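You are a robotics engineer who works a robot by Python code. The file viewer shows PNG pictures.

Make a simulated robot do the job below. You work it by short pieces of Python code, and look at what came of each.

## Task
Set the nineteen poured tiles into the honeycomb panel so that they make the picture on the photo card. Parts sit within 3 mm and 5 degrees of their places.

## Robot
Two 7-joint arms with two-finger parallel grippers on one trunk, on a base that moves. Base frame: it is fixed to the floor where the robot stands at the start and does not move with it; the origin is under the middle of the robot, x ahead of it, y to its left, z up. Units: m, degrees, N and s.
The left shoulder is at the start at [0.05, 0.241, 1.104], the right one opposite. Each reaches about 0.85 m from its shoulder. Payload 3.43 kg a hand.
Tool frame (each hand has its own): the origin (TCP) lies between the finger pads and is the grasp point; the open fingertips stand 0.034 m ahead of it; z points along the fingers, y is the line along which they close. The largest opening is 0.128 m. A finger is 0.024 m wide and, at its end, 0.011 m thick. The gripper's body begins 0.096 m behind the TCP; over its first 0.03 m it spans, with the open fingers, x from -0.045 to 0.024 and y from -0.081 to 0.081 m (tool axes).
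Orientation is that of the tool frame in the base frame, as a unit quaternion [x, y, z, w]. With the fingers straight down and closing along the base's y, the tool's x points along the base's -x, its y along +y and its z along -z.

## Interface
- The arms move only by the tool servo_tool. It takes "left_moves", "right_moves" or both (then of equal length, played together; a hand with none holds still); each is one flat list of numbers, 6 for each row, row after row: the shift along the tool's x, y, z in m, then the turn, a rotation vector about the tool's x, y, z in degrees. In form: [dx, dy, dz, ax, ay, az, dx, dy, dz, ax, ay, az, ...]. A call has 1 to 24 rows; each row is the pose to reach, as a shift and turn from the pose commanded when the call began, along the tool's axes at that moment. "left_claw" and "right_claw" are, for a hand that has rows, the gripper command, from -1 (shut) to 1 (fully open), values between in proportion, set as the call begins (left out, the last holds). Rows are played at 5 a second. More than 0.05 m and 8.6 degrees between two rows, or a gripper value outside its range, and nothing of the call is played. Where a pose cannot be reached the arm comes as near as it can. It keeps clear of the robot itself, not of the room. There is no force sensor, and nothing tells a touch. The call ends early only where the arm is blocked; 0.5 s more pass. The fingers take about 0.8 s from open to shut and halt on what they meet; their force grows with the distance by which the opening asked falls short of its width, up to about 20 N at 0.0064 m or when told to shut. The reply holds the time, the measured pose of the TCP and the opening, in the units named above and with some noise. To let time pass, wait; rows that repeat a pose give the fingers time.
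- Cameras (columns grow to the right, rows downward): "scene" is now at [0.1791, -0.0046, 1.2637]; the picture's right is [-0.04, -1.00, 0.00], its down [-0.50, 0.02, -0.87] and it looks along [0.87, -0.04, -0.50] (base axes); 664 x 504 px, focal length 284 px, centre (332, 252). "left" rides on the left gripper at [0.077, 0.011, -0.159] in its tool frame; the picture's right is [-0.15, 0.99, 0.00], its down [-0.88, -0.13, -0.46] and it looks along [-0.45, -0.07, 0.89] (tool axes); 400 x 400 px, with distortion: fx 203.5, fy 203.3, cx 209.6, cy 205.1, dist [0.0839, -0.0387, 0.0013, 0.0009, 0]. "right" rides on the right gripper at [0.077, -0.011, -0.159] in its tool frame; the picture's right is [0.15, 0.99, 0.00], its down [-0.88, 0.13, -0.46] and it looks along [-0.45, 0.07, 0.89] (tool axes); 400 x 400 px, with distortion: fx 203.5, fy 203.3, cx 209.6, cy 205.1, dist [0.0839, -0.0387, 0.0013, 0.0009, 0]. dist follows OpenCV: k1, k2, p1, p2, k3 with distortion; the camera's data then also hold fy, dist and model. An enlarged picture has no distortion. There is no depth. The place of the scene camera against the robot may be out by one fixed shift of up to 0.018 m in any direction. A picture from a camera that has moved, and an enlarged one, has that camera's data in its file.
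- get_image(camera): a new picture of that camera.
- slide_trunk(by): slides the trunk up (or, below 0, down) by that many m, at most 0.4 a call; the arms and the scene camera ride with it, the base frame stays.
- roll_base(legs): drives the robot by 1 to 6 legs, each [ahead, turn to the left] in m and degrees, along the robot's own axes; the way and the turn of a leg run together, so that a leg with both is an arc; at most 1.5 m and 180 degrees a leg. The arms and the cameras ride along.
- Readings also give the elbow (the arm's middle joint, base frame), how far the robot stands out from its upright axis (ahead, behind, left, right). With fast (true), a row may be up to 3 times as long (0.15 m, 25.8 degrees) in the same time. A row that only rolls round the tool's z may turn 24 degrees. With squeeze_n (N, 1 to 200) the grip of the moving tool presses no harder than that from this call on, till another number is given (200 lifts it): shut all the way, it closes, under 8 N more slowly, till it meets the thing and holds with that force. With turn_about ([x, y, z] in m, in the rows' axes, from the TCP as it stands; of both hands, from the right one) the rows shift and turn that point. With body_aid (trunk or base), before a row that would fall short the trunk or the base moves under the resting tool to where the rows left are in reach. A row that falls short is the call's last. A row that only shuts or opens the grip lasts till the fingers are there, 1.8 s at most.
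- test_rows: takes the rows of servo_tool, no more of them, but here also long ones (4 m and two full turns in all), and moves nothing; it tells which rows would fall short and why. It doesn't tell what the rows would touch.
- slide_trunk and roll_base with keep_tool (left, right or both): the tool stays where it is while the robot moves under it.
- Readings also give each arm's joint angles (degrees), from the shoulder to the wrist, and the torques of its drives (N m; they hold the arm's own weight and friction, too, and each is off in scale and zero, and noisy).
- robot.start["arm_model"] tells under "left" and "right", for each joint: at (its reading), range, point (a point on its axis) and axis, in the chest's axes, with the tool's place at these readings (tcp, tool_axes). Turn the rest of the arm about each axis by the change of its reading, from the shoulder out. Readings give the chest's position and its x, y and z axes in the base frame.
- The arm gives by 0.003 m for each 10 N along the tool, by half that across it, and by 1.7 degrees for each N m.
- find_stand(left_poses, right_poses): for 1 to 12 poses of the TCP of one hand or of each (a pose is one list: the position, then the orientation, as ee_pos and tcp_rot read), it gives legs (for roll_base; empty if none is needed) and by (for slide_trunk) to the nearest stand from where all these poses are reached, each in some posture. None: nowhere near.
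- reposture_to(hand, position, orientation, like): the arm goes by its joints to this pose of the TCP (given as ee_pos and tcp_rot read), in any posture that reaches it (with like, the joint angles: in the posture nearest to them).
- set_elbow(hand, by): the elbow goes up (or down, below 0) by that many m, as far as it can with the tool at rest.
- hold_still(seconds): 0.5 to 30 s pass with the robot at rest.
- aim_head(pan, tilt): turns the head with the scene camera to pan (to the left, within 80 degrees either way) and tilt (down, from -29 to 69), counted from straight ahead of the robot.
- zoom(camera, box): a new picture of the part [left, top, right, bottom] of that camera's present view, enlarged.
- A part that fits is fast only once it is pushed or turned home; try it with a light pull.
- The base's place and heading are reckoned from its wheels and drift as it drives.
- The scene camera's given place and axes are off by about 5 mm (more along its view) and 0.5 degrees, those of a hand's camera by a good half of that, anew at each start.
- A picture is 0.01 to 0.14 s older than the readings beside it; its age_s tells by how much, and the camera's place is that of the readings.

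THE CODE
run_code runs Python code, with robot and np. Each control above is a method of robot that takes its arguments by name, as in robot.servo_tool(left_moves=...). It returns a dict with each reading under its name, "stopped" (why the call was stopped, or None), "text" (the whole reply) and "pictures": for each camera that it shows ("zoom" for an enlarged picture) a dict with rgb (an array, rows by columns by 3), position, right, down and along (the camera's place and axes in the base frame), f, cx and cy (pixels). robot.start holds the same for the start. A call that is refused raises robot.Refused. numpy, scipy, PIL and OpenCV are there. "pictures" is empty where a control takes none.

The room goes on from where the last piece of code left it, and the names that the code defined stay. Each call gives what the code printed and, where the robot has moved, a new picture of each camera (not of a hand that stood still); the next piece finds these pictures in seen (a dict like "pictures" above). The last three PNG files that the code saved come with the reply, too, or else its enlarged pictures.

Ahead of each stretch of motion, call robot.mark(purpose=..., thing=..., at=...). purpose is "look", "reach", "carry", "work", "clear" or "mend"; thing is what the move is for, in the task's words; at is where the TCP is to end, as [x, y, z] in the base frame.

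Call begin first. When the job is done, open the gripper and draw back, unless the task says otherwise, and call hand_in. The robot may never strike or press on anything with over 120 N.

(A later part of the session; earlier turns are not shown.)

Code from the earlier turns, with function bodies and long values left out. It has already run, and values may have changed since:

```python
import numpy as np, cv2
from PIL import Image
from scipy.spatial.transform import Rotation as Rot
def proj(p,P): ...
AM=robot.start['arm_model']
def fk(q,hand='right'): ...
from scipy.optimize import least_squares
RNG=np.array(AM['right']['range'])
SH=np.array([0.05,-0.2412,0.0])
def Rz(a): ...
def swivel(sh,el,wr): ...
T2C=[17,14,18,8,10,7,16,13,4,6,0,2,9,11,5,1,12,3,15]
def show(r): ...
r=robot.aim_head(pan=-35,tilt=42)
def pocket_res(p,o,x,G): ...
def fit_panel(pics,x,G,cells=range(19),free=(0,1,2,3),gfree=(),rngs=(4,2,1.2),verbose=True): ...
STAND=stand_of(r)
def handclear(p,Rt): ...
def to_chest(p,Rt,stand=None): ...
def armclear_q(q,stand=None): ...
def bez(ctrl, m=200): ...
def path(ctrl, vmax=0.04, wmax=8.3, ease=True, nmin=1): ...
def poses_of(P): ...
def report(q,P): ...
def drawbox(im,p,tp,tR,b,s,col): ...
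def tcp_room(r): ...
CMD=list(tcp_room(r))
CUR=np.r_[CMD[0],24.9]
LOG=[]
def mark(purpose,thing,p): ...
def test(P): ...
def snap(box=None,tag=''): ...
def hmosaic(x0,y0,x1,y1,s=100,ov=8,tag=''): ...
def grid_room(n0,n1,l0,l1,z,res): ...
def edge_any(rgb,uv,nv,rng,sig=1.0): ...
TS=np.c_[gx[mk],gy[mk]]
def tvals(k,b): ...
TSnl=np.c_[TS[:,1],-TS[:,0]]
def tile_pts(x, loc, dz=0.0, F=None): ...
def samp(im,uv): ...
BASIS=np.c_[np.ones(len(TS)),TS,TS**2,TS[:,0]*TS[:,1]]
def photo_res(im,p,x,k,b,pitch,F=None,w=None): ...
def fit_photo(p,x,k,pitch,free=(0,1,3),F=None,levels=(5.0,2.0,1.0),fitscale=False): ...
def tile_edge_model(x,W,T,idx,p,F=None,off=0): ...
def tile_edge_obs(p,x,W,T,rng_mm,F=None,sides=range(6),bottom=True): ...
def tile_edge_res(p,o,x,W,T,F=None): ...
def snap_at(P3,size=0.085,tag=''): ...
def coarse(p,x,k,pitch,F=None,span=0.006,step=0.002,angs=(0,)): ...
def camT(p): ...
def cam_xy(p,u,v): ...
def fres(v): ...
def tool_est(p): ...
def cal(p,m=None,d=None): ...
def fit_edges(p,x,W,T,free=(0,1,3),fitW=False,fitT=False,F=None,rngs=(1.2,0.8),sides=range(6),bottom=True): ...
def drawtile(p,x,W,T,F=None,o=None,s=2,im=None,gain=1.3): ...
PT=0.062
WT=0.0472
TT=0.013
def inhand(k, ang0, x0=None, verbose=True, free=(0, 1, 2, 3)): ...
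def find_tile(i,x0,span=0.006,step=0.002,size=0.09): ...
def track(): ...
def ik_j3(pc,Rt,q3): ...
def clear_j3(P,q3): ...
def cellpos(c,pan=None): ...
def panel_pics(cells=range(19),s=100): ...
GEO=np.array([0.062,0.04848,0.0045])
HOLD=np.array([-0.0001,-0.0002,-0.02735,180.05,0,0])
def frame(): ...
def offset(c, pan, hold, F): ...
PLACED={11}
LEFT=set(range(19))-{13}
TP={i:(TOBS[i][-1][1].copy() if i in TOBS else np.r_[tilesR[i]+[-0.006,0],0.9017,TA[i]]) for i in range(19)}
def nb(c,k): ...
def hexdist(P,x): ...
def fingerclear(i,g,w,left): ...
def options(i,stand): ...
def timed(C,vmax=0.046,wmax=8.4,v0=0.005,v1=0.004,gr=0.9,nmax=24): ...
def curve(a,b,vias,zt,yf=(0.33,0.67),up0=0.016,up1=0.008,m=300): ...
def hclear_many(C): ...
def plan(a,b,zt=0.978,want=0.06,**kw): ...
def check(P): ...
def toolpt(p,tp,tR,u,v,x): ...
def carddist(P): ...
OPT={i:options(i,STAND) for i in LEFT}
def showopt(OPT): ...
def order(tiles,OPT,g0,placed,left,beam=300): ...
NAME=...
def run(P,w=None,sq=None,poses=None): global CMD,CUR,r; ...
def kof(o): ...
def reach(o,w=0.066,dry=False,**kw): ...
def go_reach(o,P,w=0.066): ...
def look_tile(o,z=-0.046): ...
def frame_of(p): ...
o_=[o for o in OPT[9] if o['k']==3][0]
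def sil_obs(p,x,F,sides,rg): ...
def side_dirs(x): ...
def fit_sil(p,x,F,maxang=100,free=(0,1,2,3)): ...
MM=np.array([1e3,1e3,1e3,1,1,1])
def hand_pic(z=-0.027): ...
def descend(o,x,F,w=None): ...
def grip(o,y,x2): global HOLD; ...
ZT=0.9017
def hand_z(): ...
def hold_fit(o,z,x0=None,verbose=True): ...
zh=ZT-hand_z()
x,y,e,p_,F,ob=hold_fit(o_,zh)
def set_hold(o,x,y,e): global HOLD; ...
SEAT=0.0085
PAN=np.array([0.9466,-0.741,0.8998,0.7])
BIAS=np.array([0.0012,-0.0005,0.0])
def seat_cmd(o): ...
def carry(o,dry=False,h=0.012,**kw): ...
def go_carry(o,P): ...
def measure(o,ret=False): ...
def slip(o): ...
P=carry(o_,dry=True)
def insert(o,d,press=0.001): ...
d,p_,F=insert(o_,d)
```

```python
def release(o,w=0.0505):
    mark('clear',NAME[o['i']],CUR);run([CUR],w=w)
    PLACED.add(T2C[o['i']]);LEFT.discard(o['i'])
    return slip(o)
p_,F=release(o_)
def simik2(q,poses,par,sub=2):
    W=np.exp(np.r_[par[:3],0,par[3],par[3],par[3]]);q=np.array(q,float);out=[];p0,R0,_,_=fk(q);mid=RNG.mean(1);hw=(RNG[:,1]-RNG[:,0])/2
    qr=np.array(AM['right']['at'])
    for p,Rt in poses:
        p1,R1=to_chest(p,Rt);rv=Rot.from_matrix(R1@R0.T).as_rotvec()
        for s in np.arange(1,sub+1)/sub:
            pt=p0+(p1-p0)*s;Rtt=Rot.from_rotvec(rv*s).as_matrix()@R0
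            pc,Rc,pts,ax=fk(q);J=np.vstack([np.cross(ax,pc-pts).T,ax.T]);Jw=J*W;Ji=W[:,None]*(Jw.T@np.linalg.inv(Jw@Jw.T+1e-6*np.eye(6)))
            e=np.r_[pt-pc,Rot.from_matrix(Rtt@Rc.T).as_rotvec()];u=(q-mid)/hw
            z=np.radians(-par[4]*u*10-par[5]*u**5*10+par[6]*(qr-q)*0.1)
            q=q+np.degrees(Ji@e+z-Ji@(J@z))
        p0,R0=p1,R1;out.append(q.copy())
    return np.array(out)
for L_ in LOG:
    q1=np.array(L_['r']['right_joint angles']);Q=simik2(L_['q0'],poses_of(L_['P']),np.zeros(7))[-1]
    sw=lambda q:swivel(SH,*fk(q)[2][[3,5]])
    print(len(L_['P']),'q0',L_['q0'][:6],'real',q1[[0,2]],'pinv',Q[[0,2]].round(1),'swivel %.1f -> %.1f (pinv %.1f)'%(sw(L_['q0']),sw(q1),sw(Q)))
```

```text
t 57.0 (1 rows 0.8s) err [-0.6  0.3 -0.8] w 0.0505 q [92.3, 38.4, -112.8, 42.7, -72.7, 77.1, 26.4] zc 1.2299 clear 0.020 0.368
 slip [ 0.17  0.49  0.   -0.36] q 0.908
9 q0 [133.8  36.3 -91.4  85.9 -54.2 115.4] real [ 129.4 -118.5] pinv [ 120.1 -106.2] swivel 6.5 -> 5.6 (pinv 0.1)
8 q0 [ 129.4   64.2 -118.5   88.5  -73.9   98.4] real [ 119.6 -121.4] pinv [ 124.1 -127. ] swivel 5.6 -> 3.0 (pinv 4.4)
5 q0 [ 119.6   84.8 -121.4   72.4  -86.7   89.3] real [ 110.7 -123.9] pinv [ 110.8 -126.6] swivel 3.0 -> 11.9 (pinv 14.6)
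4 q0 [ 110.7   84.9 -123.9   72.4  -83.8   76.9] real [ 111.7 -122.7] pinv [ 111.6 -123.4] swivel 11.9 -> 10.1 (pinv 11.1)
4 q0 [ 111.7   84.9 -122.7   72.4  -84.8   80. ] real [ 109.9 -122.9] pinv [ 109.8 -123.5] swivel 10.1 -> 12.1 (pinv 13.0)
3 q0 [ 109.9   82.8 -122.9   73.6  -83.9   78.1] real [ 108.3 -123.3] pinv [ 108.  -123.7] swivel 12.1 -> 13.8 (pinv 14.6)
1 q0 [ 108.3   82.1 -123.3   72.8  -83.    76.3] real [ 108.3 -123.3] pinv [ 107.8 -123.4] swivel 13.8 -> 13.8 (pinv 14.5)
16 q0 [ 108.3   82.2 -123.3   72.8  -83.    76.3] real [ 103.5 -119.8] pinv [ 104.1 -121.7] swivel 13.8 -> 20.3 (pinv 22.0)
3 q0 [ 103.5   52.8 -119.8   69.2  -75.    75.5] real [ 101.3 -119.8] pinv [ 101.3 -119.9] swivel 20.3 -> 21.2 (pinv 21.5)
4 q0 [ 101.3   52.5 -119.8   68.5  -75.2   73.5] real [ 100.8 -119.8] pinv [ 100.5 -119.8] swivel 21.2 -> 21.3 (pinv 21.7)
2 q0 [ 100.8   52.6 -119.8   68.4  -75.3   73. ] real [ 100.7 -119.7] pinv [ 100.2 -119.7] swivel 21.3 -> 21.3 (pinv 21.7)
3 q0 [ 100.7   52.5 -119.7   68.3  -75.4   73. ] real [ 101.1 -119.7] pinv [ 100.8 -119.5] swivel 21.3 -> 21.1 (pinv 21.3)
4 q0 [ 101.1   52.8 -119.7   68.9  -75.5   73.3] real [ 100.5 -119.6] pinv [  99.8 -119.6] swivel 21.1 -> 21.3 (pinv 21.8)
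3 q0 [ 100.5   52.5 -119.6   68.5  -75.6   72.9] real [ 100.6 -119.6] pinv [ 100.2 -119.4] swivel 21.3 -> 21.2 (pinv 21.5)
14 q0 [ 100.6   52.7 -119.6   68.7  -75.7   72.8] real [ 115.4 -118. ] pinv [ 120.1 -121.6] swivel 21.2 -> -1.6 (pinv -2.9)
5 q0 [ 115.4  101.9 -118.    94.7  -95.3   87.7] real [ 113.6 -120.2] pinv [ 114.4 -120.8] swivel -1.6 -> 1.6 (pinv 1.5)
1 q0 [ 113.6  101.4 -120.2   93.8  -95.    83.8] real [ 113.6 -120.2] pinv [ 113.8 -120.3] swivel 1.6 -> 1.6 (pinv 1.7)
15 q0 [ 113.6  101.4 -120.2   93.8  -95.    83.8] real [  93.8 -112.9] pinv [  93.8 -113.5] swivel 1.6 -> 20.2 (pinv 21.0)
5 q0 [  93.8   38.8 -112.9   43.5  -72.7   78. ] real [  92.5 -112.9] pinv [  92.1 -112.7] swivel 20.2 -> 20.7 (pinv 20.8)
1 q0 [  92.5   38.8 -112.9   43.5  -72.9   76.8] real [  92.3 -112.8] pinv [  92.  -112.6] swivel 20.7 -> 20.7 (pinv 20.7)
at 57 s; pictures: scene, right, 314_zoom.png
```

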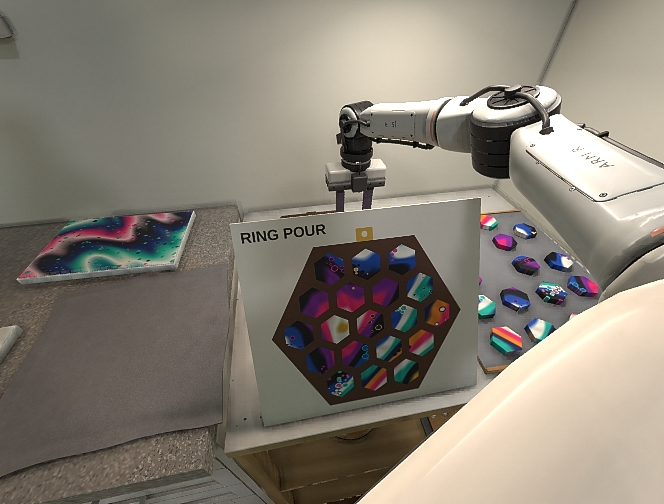

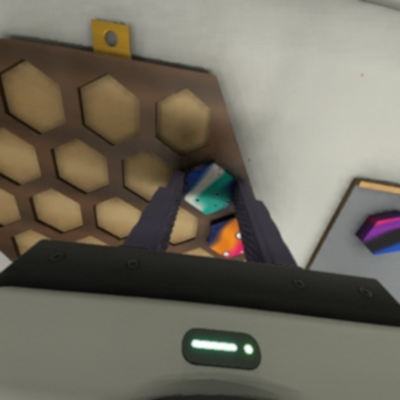

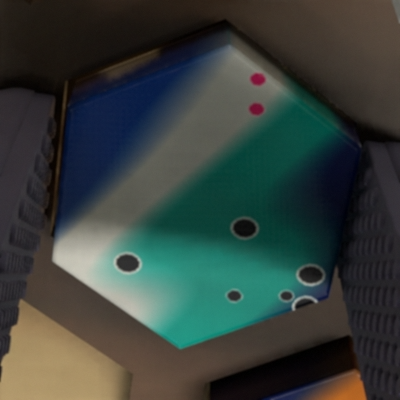

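```python
def fit_ik(par0):
    use=[L_ for L_ in LOG[1:] if len(L_['P'])>=4 and np.abs(tcp_room(L_['r'])[0]-L_['cmd'][0]).max()<0.003 and L_.get('stand',STAND)==STAND][-14:]
    def fn(par): return np.r_[np.concatenate([(simik2(L_['q0'],poses_of(L_['P']),par,sub=2)[-1]-L_['r']['right_joint angles'])[[0,2]] for L_ in use]),par[:4]*1.5,par[4:]*0.5]
    s=least_squares(fn,par0,diff_step=None,x_scale=0.1,max_nfev=12);print(s.x.round(3),s.fun[:-7].round(1));return s.x
PAR=fit_ik(np.zeros(7))
def check(P,q=None):
    Q=simik2(r['right_joint angles'] if q is None else q,poses_of(P),PAR);ac=np.array([armclear_q(x) for x in Q])
    print('rows',len(P),'hand min %.3f'%hclear_many(P).min(),'arm-card min %.3f end %.3f'%(ac[:,0].min(),ac[-1,0]),'elbow-wall %.3f'%(ac[:,1].min()-0.022),'jm',np.minimum(Q-RNG[:,0],RNG[:,1]-Q).min(0).round(0),'q end',Q[-1].round(0),test(P[:24]) if q is None else '')
    return Q
SEQ,cst=order([0,1,2,3,6,7,12,16],OPT,CUR[3],PLACED,LEFT,beam=1500)
def preview(SEQ):
    q=np.array(r['right_joint angles']);cur=CUR.copy()
    for o in SEQ:
        i=o['i'];a=np.r_[TP[i][:2],0.948,o['ga']];print('tile',i)
        q=check(plan(cur,a),q)[-1];b=np.r_[cellpos(T2C[i])[:2],0.9355,o['gb']]
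        q=check(plan(a-[0,0,0.019,0],b,zt=0.982),q)[-1];cur=b
preview(SEQ)
```

```text
[-0.047  0.322 -0.204 -0.074  0.013 -0.019  0.112] [ 0.2 -0.6 -0.9  0.3 -1.1  0.6 -0.3 -0.  -0.4  0.2  0.4 -0.3 -0.8  0.7  0.1 -0.9 -0.4  0. ]
7 13 k 0 g -165>1 j7 -24>-123 clear 0.018 0.059 finger 0.009 nn 0
3 8 k 4 g -66>-119 j7 -125>-20 clear 0.039 0.130 finger 0.033 nn 0
16 12 k 2 g -127>-239 j7 -47>117 clear 0.193 0.077 finger 0.026 nn 0
12 9 k 5 g -144>-59 j7 -4>-78 clear 0.079 0.131 finger 0.021 nn 0
6 16 k 3 g -58>-179 j7 -116>70 clear 0.110 0.057 finger 0.016 nn 0
1 14 k 4 g -129>-119 j7 -30>-6 clear 0.063 0.078 finger 0.017 nn 0
0 17 k 3 g -93>-179 j7 -49>67 clear 0.036 0.058 finger 0.012 nn 1
2 18 k 3 g -234>-179 j7 58>62 clear 0.084 0.059 finger 0.050 nn 1
tile 7
rows 18 hand min 0.018 arm-card min 0.022 end 0.256 elbow-wall 0.095 jm [ 56.  29.  32.  39.  63.  18. 144.] q end [ 113.  118. -106.   82. -101.   93.  -24.] 
rows 26 hand min 0.018 arm-card min 0.027 end 0.027 elbow-wall 0.094 jm [57. 29. 37. 45. 63. 18. 51.] q end [  94.   39. -108.   75.  -82.   76. -121.] 
tile 3
rows 21 hand min 0.039 arm-card min 0.029 end 0.261 elbow-wall 0.093 jm [62. 13. 38. 43. 63. 17. 47.] q end [ 107.  134. -100.   98. -101.   94. -125.] 
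rows 22 hand min 0.039 arm-card min 0.021 end 0.021 elbow-wall 0.093 jm [61. 13. 37. 42. 62. 17. 47.] q end [  92.   26. -109.   50.  -77.   78.  -13.] 
tile 16
rows 15 hand min 0.151 arm-card min 0.024 end 0.084 elbow-wall 0.227 jm [ 70.  49.  37.  47.  84.  32. 129.] q end [  95.   62. -110.   49.  -78.   80.  -43.] 
rows 20 hand min 0.102 arm-card min 0.038 end 0.038 elbow-wall 0.226 jm [68. 50. 32. 46. 84. 32. 52.] q end [  97.   27. -115.   66.  -75.   73.  120.] 
tile 12
rows 18 hand min 0.073 arm-card min 0.041 end 0.086 elbow-wall 0.134 jm [60. 50. 31. 48. 74. 30. 52.] q end [ 107.   87. -116.   94.  -90.   81.   -4.] 
rows 17 hand min 0.072 arm-card min 0.026 end 0.026 elbow-wall 0.135 jm [61. 59. 30. 50. 74. 30. 98.] q end [  94.   36. -110.   59.  -78.   77.  -74.] 
tile 6
rows 18 hand min 0.060 arm-card min 0.029 end 0.205 elbow-wall 0.093 jm [60. 28. 36. 44. 65. 20. 56.] q end [ 108.  119. -106.  100.  -99.   92. -116.] 
rows 21 hand min 0.056 arm-card min 0.028 end 0.028 elbow-wall 0.093 jm [60. 28. 36. 43. 65. 19. 56.] q end [  97.   38. -111.   86.  -83.   74.   71.] 
tile 1
rows 19 hand min 0.056 arm-card min 0.031 end 0.142 elbow-wall 0.094 jm [ 60.  14.  36.  16.  63.  16. 101.] q end [ 108.  133. -106.  127. -101.   95.  -30.] 
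rows 18 hand min 0.060 arm-card min 0.028 end 0.028 elbow-wall 0.094 jm [ 59.  14.  36.  17.  61.  15. 142.] q end [  97.   48. -111.   81.  -83.   75.   -5.] 
tile 0
rows 19 hand min 0.045 arm-card min 0.030 end 0.087 elbow-wall 0.094 jm [ 60.  18.  36.   6.  63.  15. 110.] q end [ 107.  126. -110.  138. -101.   93.  -49.] 
rows 21 hand min 0.038 arm-card min 0.025 end 0.025 elbow-wall 0.094 jm [ 58.  17.  34.   6.  60.  14. 104.] q end [  99.   48. -113.   93.  -85.   74.   68.] 
tile 2
rows 18 hand min 0.057 arm-card min 0.028 end 0.216 elbow-wall 0.095 jm [ 58.  11.  34.  28.  60.  14. 103.] q end [ 112.  136. -103.  114. -104.   99.   58.] 
rows 17 hand min 0.058 arm-card min 0.020 end 0.020 elbow-wall 0.096 jm [ 55.  10.  32.  28.  59.  12. 108.] q end [ 101.   58. -115.   98.  -86.   74.   62.]
at 57 s; pictures: none, as the robot has not moved
```

```python
def opt(i,k): return [o for o in OPT[i] if o['k']==k][0]
o_=opt(16,2)
P=reach(o_,dry=True);go_reach(o_,P,w=0.064)
r=robot.set_elbow(hand='right',by=0.035);show(r);print(armclear_q(r['right_joint angles']));track()
x,x2,y,F,p_=look_tile(o_)
```

```text
rows 13 hand min 0.189 arm-card min 0.022 end 0.084 elbow-wall 0.228 jm [ 70.  60.  34.  39.  86.  33. 129.] q end [  96.   62. -112.   49.  -77.   79.  -43.] every row is in reach
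t 59.9 (13 rows 2.9s) err [-0.8  0.1 -1.6] w 0.0643 q [94.7, 63.0, -110.3, 50.7, -78.0, 79.0, -42.1] zc 1.2299 clear 0.086 0.245
t 61.0 stopped None stand [ 0.276 -0.7   24.8  ] chest z 1.2268
 R tcp [ 0.975  -1.0352  0.9465] rot [-126.7   -0.1   -0.1] w 0.0643
 q [109.5, 57.9, -141.9, 50.8, -58.3, 71.0, -45.5] elbow [ 0.6892 -1.0554  1.2725]
(np.float64(0.09359763775749777), np.float64(0.2615051947117147))
 cam-based err [-0.37  1.93 -0.66] [ 0.    0.07 -0.15] age 0.026
 tile fixed z [   1.3     0.58  -45.64 -116.81] q 0.906 photo [   1.3     0.58  -45.64 -116.81] edge [   1.41    0.73  -47.55 -119.7 ] mad 0.06
at 61 s; pictures: scene, right, 323_zoom.png
```

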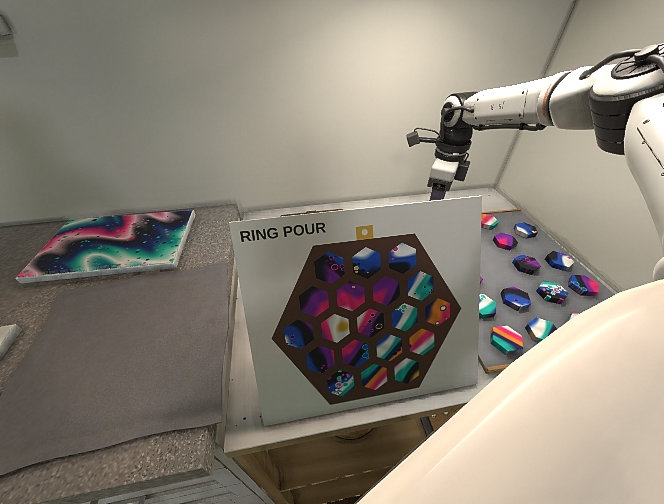

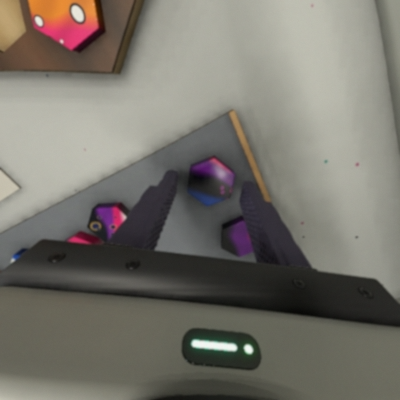

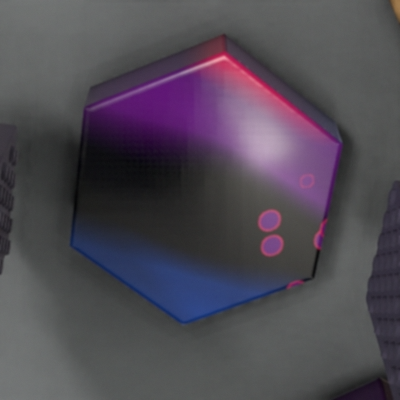

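```python
_c=np.array([(a,b) for a in np.linspace(-.4,.4,6) for b in np.linspace(-.4,.4,6) if np.hypot(a,b)<0.5])
RBF=np.exp(-((TS[:,None]-_c[None])**2).sum(-1)/(2*0.11**2));QC={}
def photo_res(im,p,x,k,b,pitch,F=None,w=None):
    v=samp(im,proj(p,tile_pts(x,TSnl*pitch,0,F)))
    if (k,b) not in QC:
        t=tvals(k,b)/100;Qs=[]
        for ch in range(3):
            A=np.c_[t,t**2,BASIS,t[:,ch:ch+1]*BASIS[:,1:]]
            if b<5: A=np.c_[A,RBF,RBF*t[:,ch:ch+1]] if b<2 else np.c_[A,RBF]
            U,s_,_=np.linalg.svd(A,full_matrices=False);Qs.append(U[:,s_>1e-6*s_[0]])
        QC[(k,b)]=Qs
    return np.stack([v[:,ch]-Q_@(Q_.T@v[:,ch]) for ch,Q_ in enumerate(QC[(k,b)])],1),v
def locate(p_,F,x0,c,span=0.004,gripped=False):
    x=coarse(p_,x0,c,PT,F,span=span,step=0.002 if span>0.003 else 0.001) if span else np.array(x0,float)
    x,_,q=fit_photo(p_,x,c,PT,free=(0,1),F=F,levels=(5.0,2.0));x,_,q=fit_photo(p_,x,c,PT,free=(0,1,3),F=F,levels=(2.0,1.0))
    xi=x.copy();xi[3]=x[3] if abs(x[3]-x0[3])<1 else x0[3]
    sides=[s for s,a in enumerate(side_dirs(xi)) if not gripped or abs(abs(a)-90)>20]
    e,_,_,ob,m=fit_edges(p_,xi,WT,TT,free=(0,1,3),F=F,sides=sides,rngs=(1.0,0.6,0.5),bottom=True)
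    dd=np.linalg.norm((e-x)[:2])*1e3
    print('  photo',(x*MM)[:4].round(2),'q %.3f'%q,'edges',(e*MM)[:4].round(2),'n',len(ob['e']),'mad %.2f'%m,'' if dd<0.6 else 'DISAGREE')
    return x,e,ob,dd
def look_tile(o):
    i=o['i'];p_=cal(snap_at(TP[i][:3],size=0.075));F=frame_of(p_)
    x0=np.r_[F[1].T@(TP[i][:3]-F[0]),(TP[i][3]-CUR[3]+60*o['k']+180)%360-180-60*o['k'],0,0];x0[2]=ZT-hand_z()
    x,e,ob,dd=locate(p_,F,x0,T2C[i],span=0.008)
    assert dd<1.5
    return e,F,p_,ob
def descend(o,x,F,w=0.062):
    d=F[1]@np.array([x[0],x[1],x[2]+0.027]);da=(x[3]+60*o['k']+180)%360-180
    assert np.abs(d[:2]).max()<0.012 and abs(da)<6
    tg=CUR+np.r_[d,da];P=CUR+np.outer([0.2,0.45,0.7,0.9,1.0],tg-CUR)
    P[:,[0,1,3]]=(CUR+np.outer([0.6,1,1,1,1],tg-CUR))[:,[0,1,3]]
    mark('reach',NAME[o['i']],tg);run(P,w=w if r['right_grip_width']<w-0.003 else None)
    p_,F=hand_pic();x,e,ob,dd=locate(p_,F,np.array([0,0,ZT-hand_z(),-60*o['k'],0,0]),T2C[o['i']],span=0.003)
    assert np.abs(e[:2]).max()<0.004 and -0.0292<e[2]<-0.0248
    return e
def grip(o,e):
    global HOLD
    mark('reach',NAME[o['i']],CUR);run([CUR],w=0.0,sq=10)
    assert 0.045<r['right_grip_width']<0.048
    p_,F=hand_pic();x0=e.copy();x0[1]=-0.0002;x0[3]=-60*o['k']+0.1
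    x,e2,ob,dd=locate(p_,F,x0,T2C[o['i']],span=0,gripped=True)
    HOLD=x0.copy();HOLD[0]=np.median([x[0],e2[0],e[0]]);HOLD[1]=np.median([x[1],e2[1],-0.0002]);o['photo']=x.copy()
    print(' HOLD',(HOLD*MM)[:4].round(2));Image.fromarray(drawtile(p_,HOLD,WT,TT,F,ob,s=1.25)).save('hold.png')
e,F,p_,ob=look_tile(o_)
e=descend(o_,e,F);grip(o_,e)
P=carry(o_,dry=True)
```

```text
photo [   0.68    0.91  -45.48 -119.18] q 0.997 edges [   0.44    0.79  -45.48 -119.53] n 100 mad 0.19 
t 62.4 (5 rows 1.4s) err [-1.2 -0.5 -0.2] w 0.0643 q [103.5, 59.3, -133.7, 49.8, -62.9, 71.1, -45.5] zc 1.227 clear 0.085 0.258
  photo [  -0.72    0.24  -27.32 -119.99] q 0.997 edges [  -0.95    0.21  -27.32 -120.27] n 94 mad 0.06 
t 63.8 (1 rows 1.4s) err [-1.2 -0.6 -0.5] w 0.0465 q [103.5, 59.3, -133.7, 49.8, -62.9, 71.0, -45.5] zc 1.227 clear 0.085 0.258
  photo [  -0.72    0.01  -27.32 -119.99] q 0.995 edges [  -0.9    -0.05  -27.32 -120.03] n 78 mad 0.12 
 HOLD [  -0.9    -0.05  -27.32 -119.9 ]
rows 20 hand min 0.099 arm-card min 0.070 end 0.070 elbow-wall 0.236 jm [55. 42.  8. 46. 97. 39. 59.] q end [ 109.   19. -139.   66.  -52.   63.  113.] every row is in reach
at 64 s; pictures: scene, right, hold.png
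```

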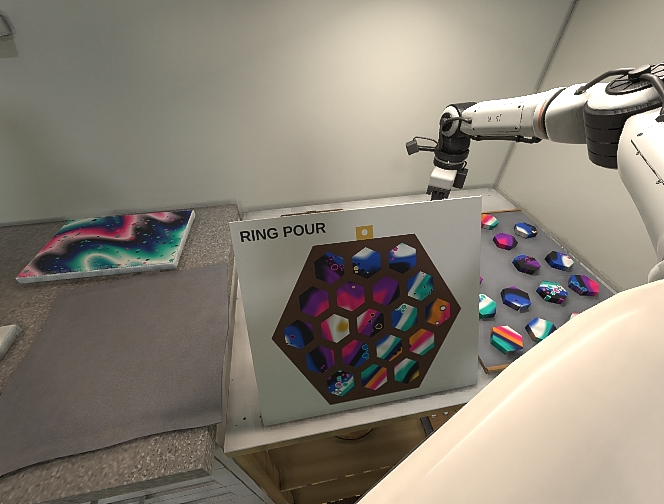

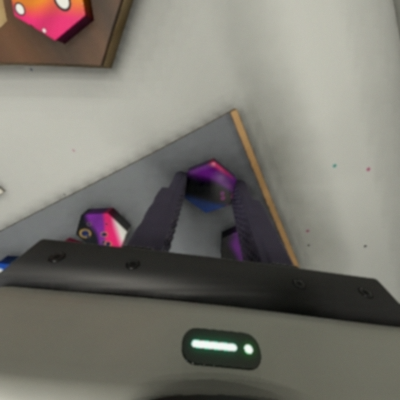

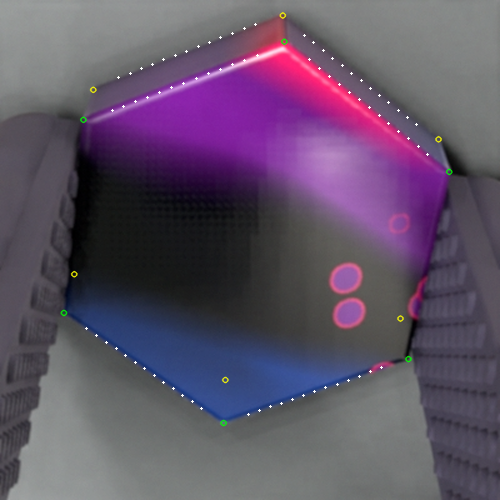

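```python
go_carry(o_,P);d=measure(o_);slip(o_)
```

```text
t 68.2 (20 rows 4.4s) err [-0.1  0.8 -0.5] w 0.0465 q [103.7, 24.7, -125.8, 67.2, -65.0, 68.3, 117.8] zc 1.2284 clear 0.058 0.437
 panel [ 0.9479 -0.7399  0.899   0.6265] n 365 mad 0.029 cam err [ 0.2  2.2 -1.9]
 to seat mm [  0.14  -0.76 -10.89] turn -0.16 tilt [ 0.19 -0.46]
 slip [-0.03 -0.    0.    0.08] q 0.997
at 68 s; pictures: scene, right, 346_zoom.png, 347_zoom.png, 350_zoom.png
```

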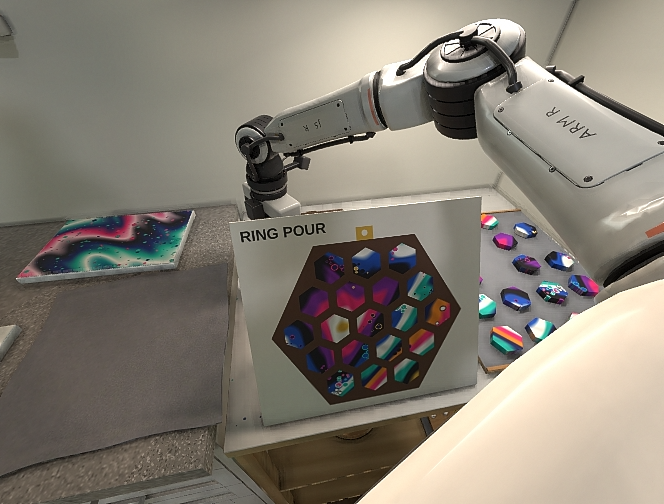

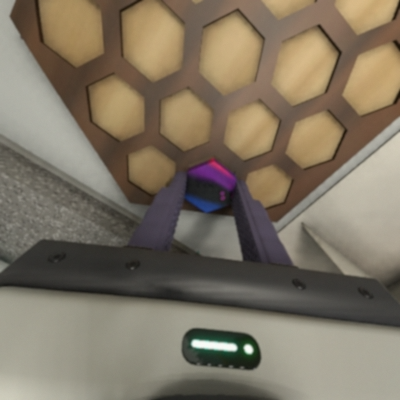

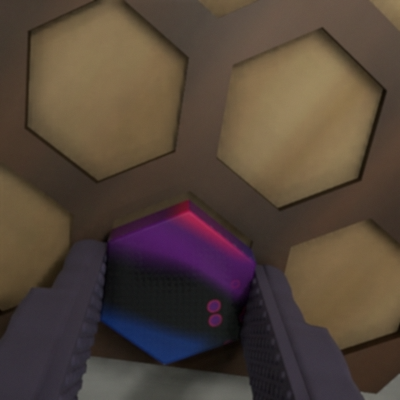

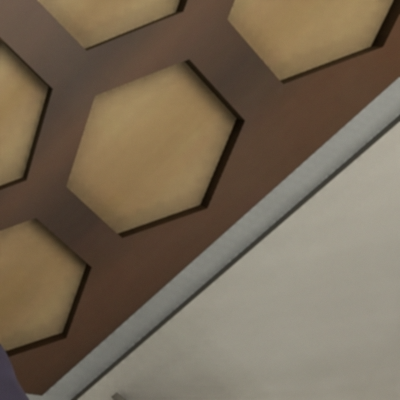

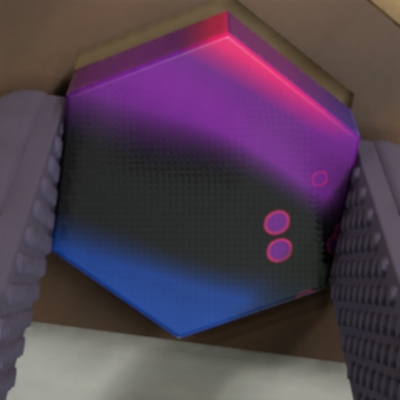

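```python
def insert(o,d,press=0.001,gain=0.6):
    dxy=d[:2]-(1-gain)*np.clip(d[:2],-0.001,0.001)
    a=CUR+[dxy[0],dxy[1],0,d[3]];n=max(2,int(np.ceil((-d[2]+press)/0.0032)))
    P=np.array([a+[0,0,(d[2]-press)*f,0] for f in np.arange(1,n+1)/n])
    mark('carry',NAME[o['i']],P[-1]);run(P);d=measure(o);p_,F=slip(o)
    Image.fromarray(drawtile(p_,HOLD,WT,TT,F,gain=1.8,s=1.25)).save('seat.png');return d
d=insert(o_,d)
```

```text
t 69.3 (4 rows 1.1s) err [-0.   0.8 -0. ] w 0.0465 q [102.6, 24.2, -126.2, 66.6, -65.3, 67.7, 118.3] zc 1.2284 clear 0.052 0.440
 panel [ 0.9472 -0.7418  0.899   0.668 ] n 332 mad 0.025 cam err [-1.1  0.3 -0.9]
 to seat mm [ 0.62 -0.04 -0.09] turn 0.30 tilt [0.3  0.09]
 slip [-0.03 -0.01  0.    0.11] q 0.997
at 69 s; pictures: scene, right, seat.png
```

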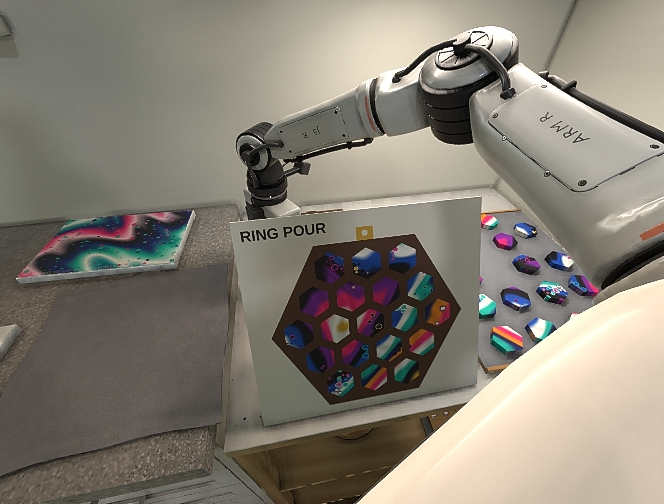

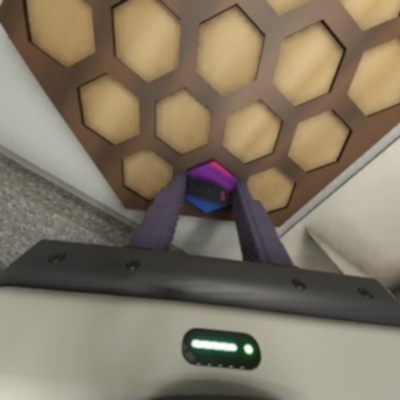

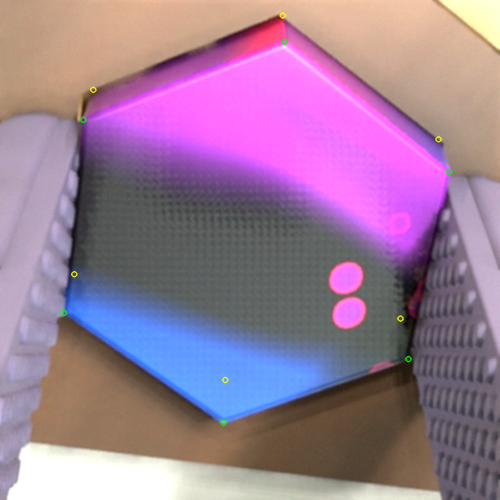

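```python
release(o_)
SEQ,cst=order([0,1,2,3,6,7,12],OPT,CUR[3],PLACED,LEFT,beam=1500)
o_=SEQ[0];P=reach(o_,dry=True)
```

```text
t 70.1 (1 rows 0.8s) err [ 0.1  0.6 -0. ] w 0.0506 q [102.6, 24.3, -126.2, 66.7, -65.4, 67.7, 118.4] zc 1.2284 clear 0.052 0.439
 slip [0.04 0.01 0.   0.11] q 0.999
12 9 k 4 g -204>-119 j7 56>-18 clear 0.094 0.131 finger 0.011 nn 0
6 16 k 3 g -58>-179 j7 -116>70 clear 0.110 0.057 finger 0.016 nn 0
7 13 k 0 g -165>1 j7 -24>-123 clear 0.018 0.059 finger 0.035 nn 1
3 8 k 4 g -66>-119 j7 -125>-20 clear 0.039 0.130 finger 0.033 nn 1
1 14 k 4 g -129>-119 j7 -30>-6 clear 0.063 0.078 finger 0.017 nn 0
0 17 k 3 g -93>-179 j7 -49>67 clear 0.036 0.058 finger 0.012 nn 1
2 18 k 3 g -234>-179 j7 58>62 clear 0.084 0.059 finger 0.050 nn 1
rows 15 hand min 0.077 arm-card min 0.055 end 0.086 elbow-wall 0.135 jm [47. 47. 17. 48. 75. 31. 54.] q end [ 120.   87. -129.   94.  -89.   81.   56.] every row is in reach
at 70 s; pictures: scene, right, 367_zoom.png
```

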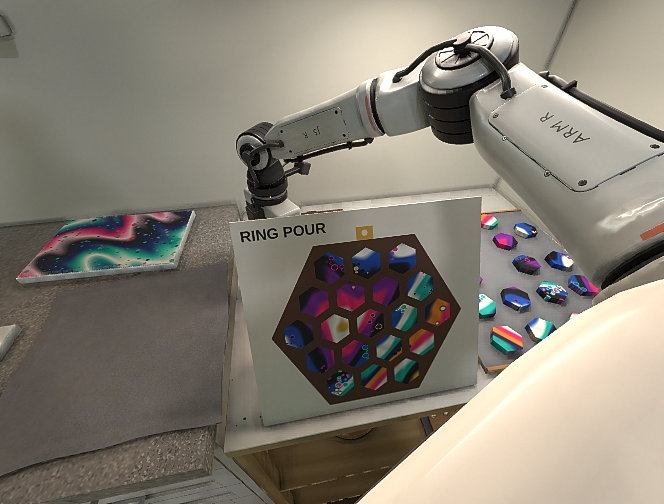

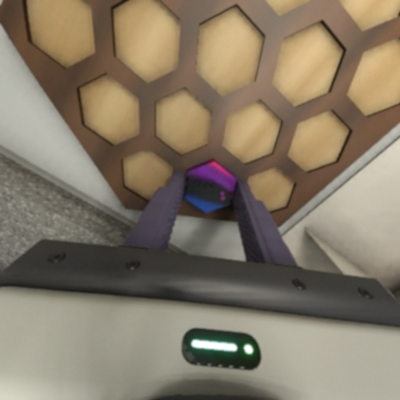

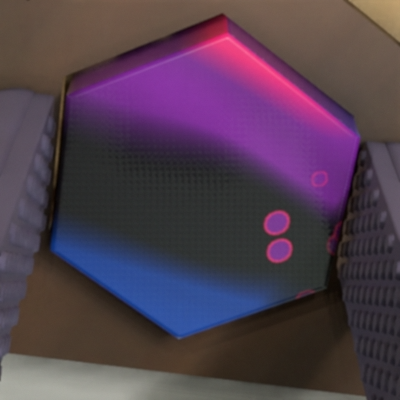

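```python
go_reach(o_,P,w=0.062)
e,F,p_,ob=look_tile(o_)
e=descend(o_,e,F);grip(o_,e)
P=carry(o_,dry=True)
```

```text
t 73.5 (15 rows 3.4s) err [-1.6  0.7  0.6] w 0.0626 q [115.3, 87.8, -123.6, 94.5, -89.8, 81.9, 56.0] zc 1.2263 clear 0.086 0.155
  photo [  -1.7    -1.34  -46.23 -239.88] q 0.999 edges [  -1.69   -1.3   -46.23 -239.78] n 103 mad 0.05 
t 74.7 (5 rows 1.2s) err [-2.   1.  -0.2] w 0.0626 q [112.5, 86.8, -124.8, 93.4, -89.2, 77.7, 55.1] zc 1.2263 clear 0.083 0.157
  photo [   0.02    0.79  -26.82 -240.47] q 0.999 edges [   0.      0.86  -26.82 -240.43] n 96 mad 0.05 
t 76.1 (1 rows 1.4s) err [-2.1  1.2 -0.1] w 0.0465 q [112.5, 86.8, -124.8, 93.4, -89.2, 77.7, 55.1] zc 1.2263 clear 0.083 0.157
  photo [   0.11   -0.13  -26.82 -240.01] q 0.999 edges [   0.09   -0.06  -26.82 -239.99] n 69 mad 0.03 
 HOLD [   0.09   -0.13  -26.82 -239.9 ]
rows 16 hand min 0.095 arm-card min 0.041 end 0.041 elbow-wall 0.137 jm [ 55.  58.  23.  51.  75.  31. 117.] q end [  97.   35. -115.   59.  -74.   76.  -15.] every row is in reach
at 76 s; pictures: scene, right, hold.png
```

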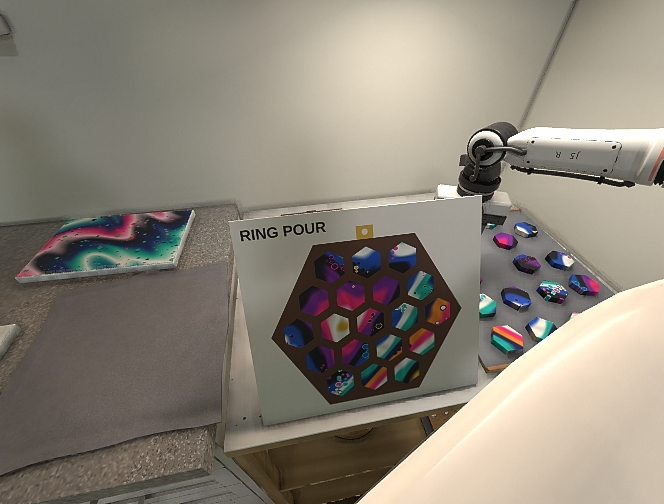

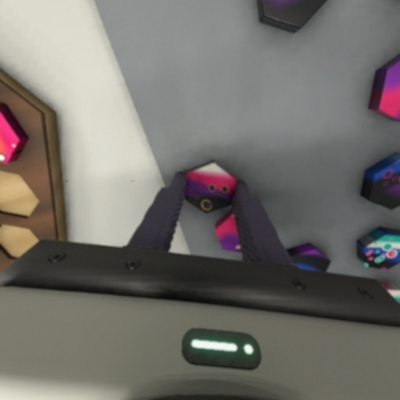

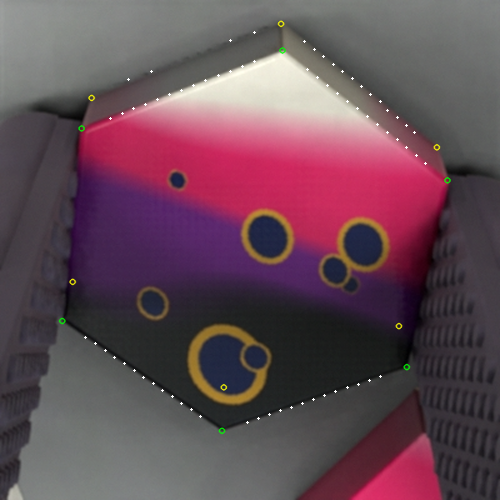

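```python
def place(o,P):
    go_carry(o,P);d=measure(o)
    assert np.abs(d[:2]).max()<0.003 and abs(d[3])<1.5 and armclear_q(r['right_joint angles'])[0]>0.018
    return insert(o,d)
d=place(o_,P)
```

```text
t 79.6 (16 rows 3.5s) err [-0.5 -1.  -0. ] w 0.0465 q [97.4, 36.5, -114.1, 60.9, -74.6, 75.9, -14.4] zc 1.2241 clear 0.041 0.377
 panel [ 0.9457 -0.7426  0.8996  0.7092] n 486 mad 0.034 cam err [-2.  -1.5 -1.5]
 to seat mm [  0.08   0.25 -10.71] turn -0.02 tilt [ 0.28 -0.23]
t 80.8 (4 rows 1.2s) err [-0.4 -0.5  0.8] w 0.0465 q [96.2, 36.2, -114.1, 60.4, -74.8, 74.9, -14.5] zc 1.2242 clear 0.035 0.379
 panel [ 0.9474 -0.7417  0.8998  0.7149] n 469 mad 0.036 cam err [-0.4 -0.3 -0.1]
 to seat mm [ 0.15 -0.08 -0.21] turn -0.01 tilt [ 0.27 -0.19]
 slip [ 0.23 -1.81  0.    6.02] q 0.973
at 81 s; pictures: scene, right, seat.png
```

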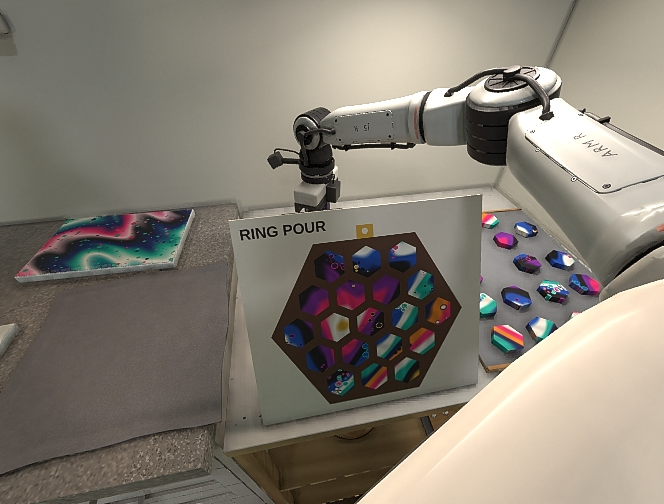

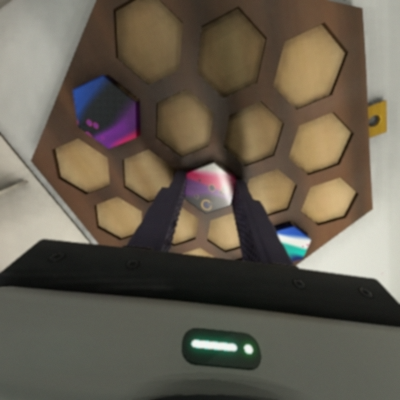

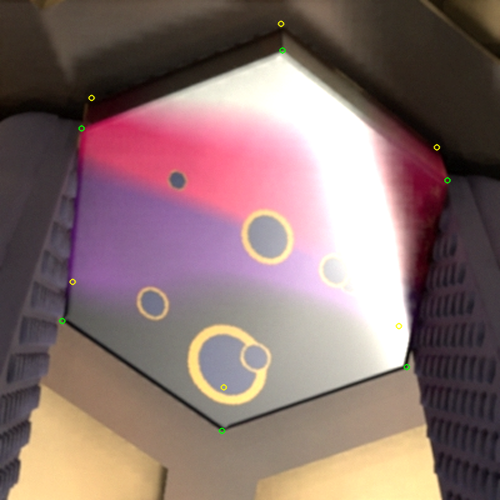

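```python
def slip(o):
    p_,F=hand_pic();sides=[s for s,a in enumerate(side_dirs(HOLD)) if abs(a)<60]
    e,_,_,ob,m=fit_edges(p_,HOLD,WT,TT,free=(0,1),F=F,sides=sides,rngs=(1.2,0.6),bottom=False)
    print(' far edges vs hold',((e-HOLD)*MM)[:2].round(2),len(ob['e']));return p_,F
def fetch(o,prev,**kw):
    P=reach(o,dry=True,**kw)
    free=prev is None or not (nb(T2C[prev['i']],prev['k'])&sum(1<<c for c in PLACED))
    go_reach(o,P,w=0.062 if free else None)
    e,F,p_,ob=look_tile(o)
    e=descend(o,e,F);grip(o,e)
    return carry(o,dry=True)
release(o_)
prev=o_;o_=SEQ[1];P=fetch(o_,prev)
```

```text
t 81.6 (1 rows 0.8s) err [-0.5 -0.4  0.7] w 0.0502 q [96.2, 36.1, -114.2, 60.5, -74.9, 75.0, -14.4] zc 1.2241 clear 0.035 0.379
 far edges vs hold [-0.24 -0.45] 22
rows 18 hand min 0.060 arm-card min 0.036 end 0.205 elbow-wall 0.095 jm [56. 27. 32. 44. 64. 18. 55.] q end [ 112.  120. -107.  100. -100.   93. -117.] every row is in reach
t 85.6 (18 rows 4.0s) err [-0.8  0.1  0.1] w 0.0626 q [113.1, 120.8, -108.3, 99.6, -101.0, 94.0, -117.1] zc 1.2299 clear 0.207 0.118
  photo [   1.55    0.79  -45.68 -179.9 ] q 0.994 edges [   1.59    0.91  -45.68 -179.96] n 82 mad 0.07 
t 86.9 (5 rows 1.3s) err [-0.7  1.   0.6] w 0.0626 q [112.9, 120.7, -111.0, 98.7, -101.3, 91.1, -117.3] zc 1.2271 clear 0.207 0.118
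  photo [   0.34    0.57  -27.17 -179.9 ] q 0.993 edges [   0.36    0.71  -27.17 -180.16] n 84 mad 0.10 
t 88.3 (1 rows 1.4s) err [-1.   0.9  0.6] w 0.0463 q [112.9, 121.2, -110.8, 99.2, -101.6, 90.8, -117.3] zc 1.2271 clear 0.207 0.118
  photo [   0.36   -0.19  -27.17 -180.22] q 0.990 edges [   0.4    -0.26  -27.17 -179.75] n 67 mad 0.13 
 HOLD [   0.36   -0.2   -27.17 -179.9 ]
rows 21 hand min 0.059 arm-card min 0.039 end 0.039 elbow-wall 0.095 jm [56. 27. 33. 43. 63. 17. 55.] q end [ 101.   37. -114.   86.  -80.   73.   70.] every row is in reach
at 88 s; pictures: scene, right, hold.png
```

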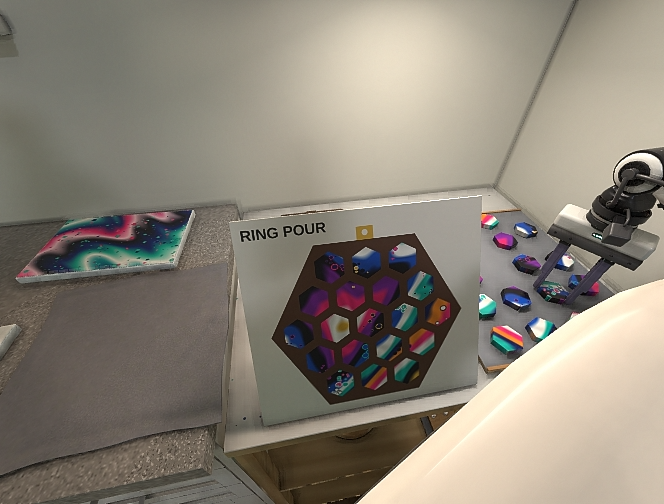

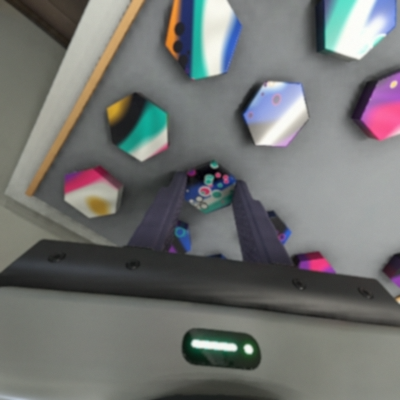

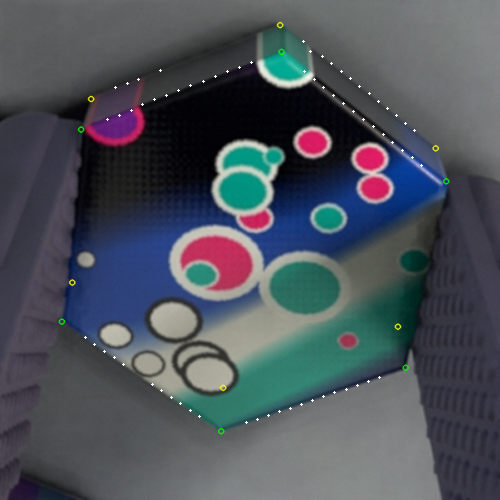

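```python
def survey(ids,span=0.012):
    for i in ids:
        p_=cal(snap_at(TP[i][:3],size=0.1));x=coarse(p_,TP[i],T2C[i],PT,span=span,step=0.003);x,_,q=fit_photo(p_,x,T2C[i],PT)
        e,_,_,ob,m=fit_edges(p_,x,WT,TT);print(i,e.round(4),'moved',((e-TP[i])*MM[:4]).round(1),'q %.3f n %d mad %.2f'%(q,len(ob['e']),m))
        if len(ob['e'])>50 and m<0.25 and np.linalg.norm((e-x)[:2])<0.001: TP[i]=e
survey([1,2,3,5,4])
d=place(o_,P)
```

```text
1 [ 0.6439 -1.1072  0.9017 -7.8188] moved [ 0.9 -1.7  0.   1.2] q 1.000 n 46 mad 0.15
2 [  0.6417  -1.1899   0.9017 -53.3127] moved [ 1.2 -2.9  0.   0.7] q 1.000 n 102 mad 0.16
3 [ 0.6398 -1.2731  0.9017 52.5721] moved [ 0.8 -4.1  0.  -1.4] q 0.999 n 116 mad 0.20
5 [ 0.7336 -1.1139  0.9017 59.8433] moved [10.5 -5.8  0.  22.2] q 0.933 n 11 mad 0.03
4 [  0.7123  -1.0253   0.9017 -17.9473] moved [-5.7  4.8  0.  15.5] q 0.978 n 33 mad 0.20
t 93.0 (21 rows 4.7s) err [-0.3  0.4 -1.3] w 0.0463 q [101.6, 37.4, -115.6, 87.6, -79.5, 72.1, 70.8] zc 1.2276 clear 0.039 0.371
 panel [ 0.9477 -0.741   0.9003  0.8134] n 335 mad 0.044 cam err [-0.2  0.5 -0.5]
 to seat mm [  0.08  -0.22 -10.97] turn -0.00 tilt [ 0.04 -0.11]
t 93.9 (4 rows 0.9s) err [0.  1.1 0.6] w 0.0463 q [100.5, 37.1, -115.9, 87.3, -80.2, 71.1, 70.9] zc 1.2276 clear 0.033 0.373
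 panel [ 0.9467 -0.7416  0.8993  0.7068] n 313 mad 0.045 cam err [-1.5  0.  -0.3]
 to seat mm [ 0.38 -0.07 -0.2 ] turn -0.03 tilt [ 0.09 -0.06]
 far edges vs hold [ 0.11 -0.01] 26
at 94 s; pictures: scene, right, seat.png
```

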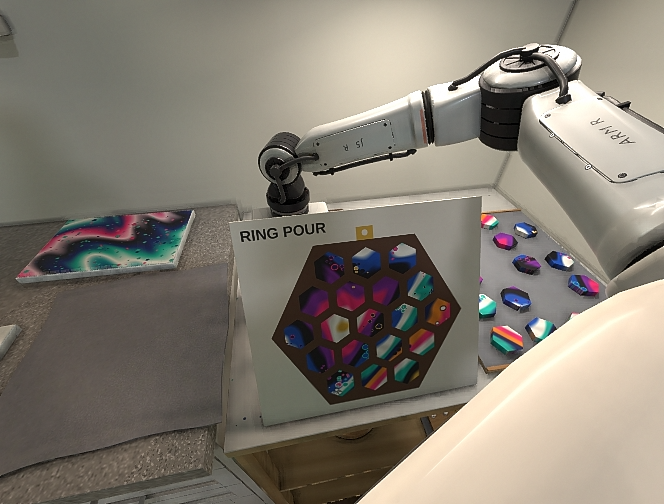

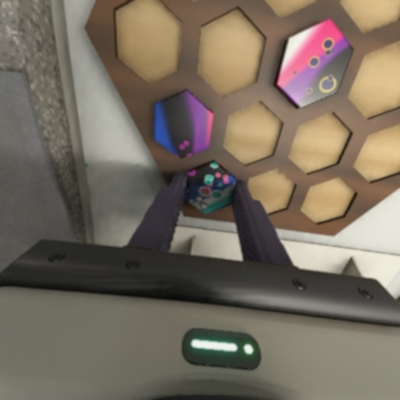

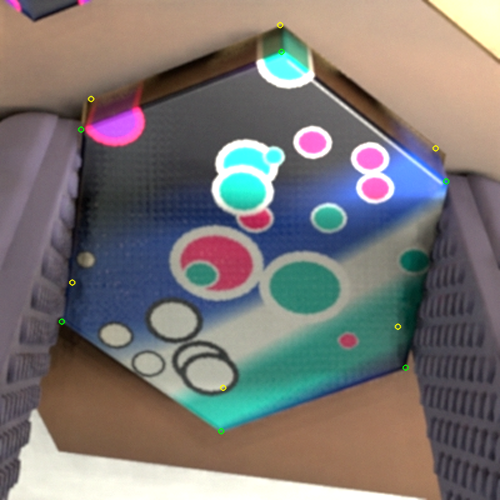

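```python
release(o_)
prev=o_;o_=SEQ[2];P=fetch(o_,prev)
```

```text
t 94.7 (1 rows 0.8s) err [-1.2 -0.3 -0.4] w 0.0504 q [100.4, 37.1, -116.0, 87.3, -80.3, 71.0, 71.0] zc 1.2275 clear 0.033 0.373
 far edges vs hold [0.48 0.02] 26
rows 20 hand min 0.018 arm-card min 0.037 end 0.255 elbow-wall 0.095 jm [ 54.  29.  30.  41.  62.  17. 102.] q end [ 114.  118. -107.   82. -102.   94.  -24.] every row is in reach
t 99.0 (20 rows 4.3s) err [-1.7  0.3  0.4] w 0.0625 q [117.4, 119.0, -107.6, 82.5, -103.8, 95.0, -25.3] zc 1.2296 clear 0.255 0.119
  photo [ -0.51  -0.1  -45.7   -0.06] q 0.999 edges [ -0.66  -0.02 -45.7   -0.04] n 103 mad 0.11 
t 100.3 (5 rows 1.3s) err [ 0.6  0.3 -0.1] w 0.0625 q [117.3, 119.1, -110.9, 82.0, -103.4, 91.6, -25.1] zc 1.2296 clear 0.256 0.120
  photo [  0.16   0.51 -26.76  -0.04] q 0.999 edges [  0.03   0.57 -26.76  -0.12] n 101 mad 0.08 
t 101.7 (1 rows 1.4s) err [ 0.5  0.3 -0.1] w 0.0464 q [117.3, 119.1, -110.9, 82.0, -103.4, 91.5, -25.1] zc 1.2296 clear 0.256 0.120
  photo [  0.02  -0.1  -26.76  -0.02] q 0.998 edges [ -0.02   0.16 -26.76   0.03] n 74 mad 0.11 
 HOLD [  0.02  -0.1  -26.76   0.1 ]
rows 26 hand min 0.018 arm-card min 0.036 end 0.036 elbow-wall 0.096 jm [53. 29. 33. 45. 61. 17. 51.] q end [  97.   38. -110.   75.  -81.   76. -121.] every row is in reach
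at 102 s; pictures: scene, right, hold.png
```

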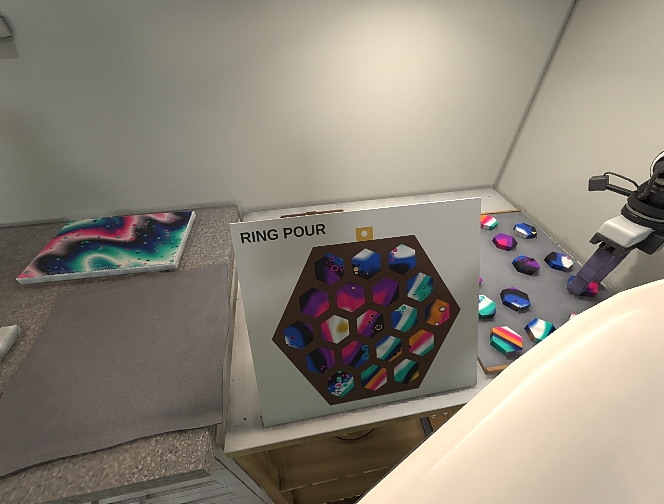

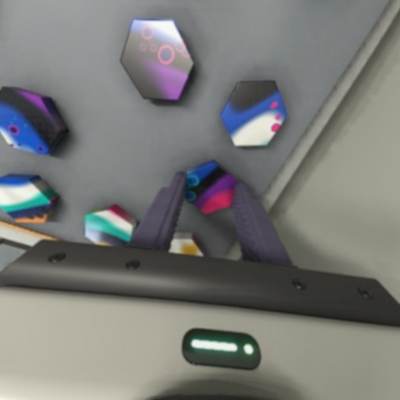

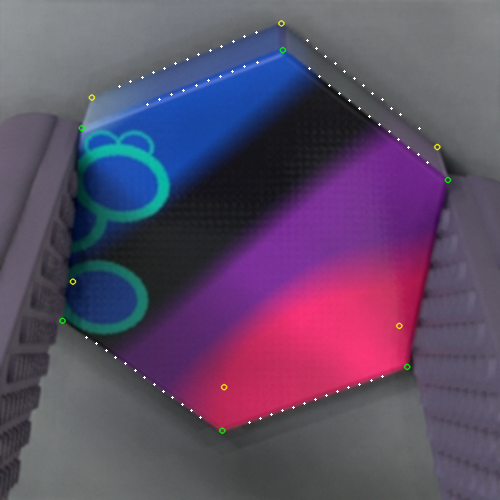

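```python
def go_carry(o,P):
    mark('carry',NAME[o['i']],seat_cmd(o))
    if len(P)>24: run(P[:len(P)-24]);P=P[len(P)-24:]
    assert 'every row' in test(P)
    run(P)
print(P[:4].round(4))
go_carry(o_,P);d=measure(o_)
```

```text
[[   0.7308   -1.2705    0.9342 -164.9501]
 [   0.7308   -1.2705    0.9436 -164.9479]
 [   0.7343   -1.2619    0.9586 -162.3125]
 [   0.7449   -1.2365    0.9699 -154.5364]]
t 102.5 (2 rows 0.8s) err [-0.1  0.9  1.3] w 0.0464 q [117.0, 119.0, -107.7, 82.7, -103.5, 94.5, -25.0] zc 1.2276 clear 0.256 0.119
t 107.6 (24 rows 5.1s) err [ 1.2  1.3 -1.5] w 0.0464 q [98.0, 38.4, -112.1, 75.6, -79.2, 75.4, -121.0] zc 1.2281 clear 0.039 0.367
 panel [ 0.9468 -0.7426  0.8998  0.6576] n 241 mad 0.036 cam err [-0.6 -0.  -1.5]
 to seat mm [ -0.26  -1.01 -10.52] turn 0.07 tilt [0.24 0.12]
at 108 s; pictures: scene, right, 491_zoom.png, 492_zoom.png, 493_zoom.png
```

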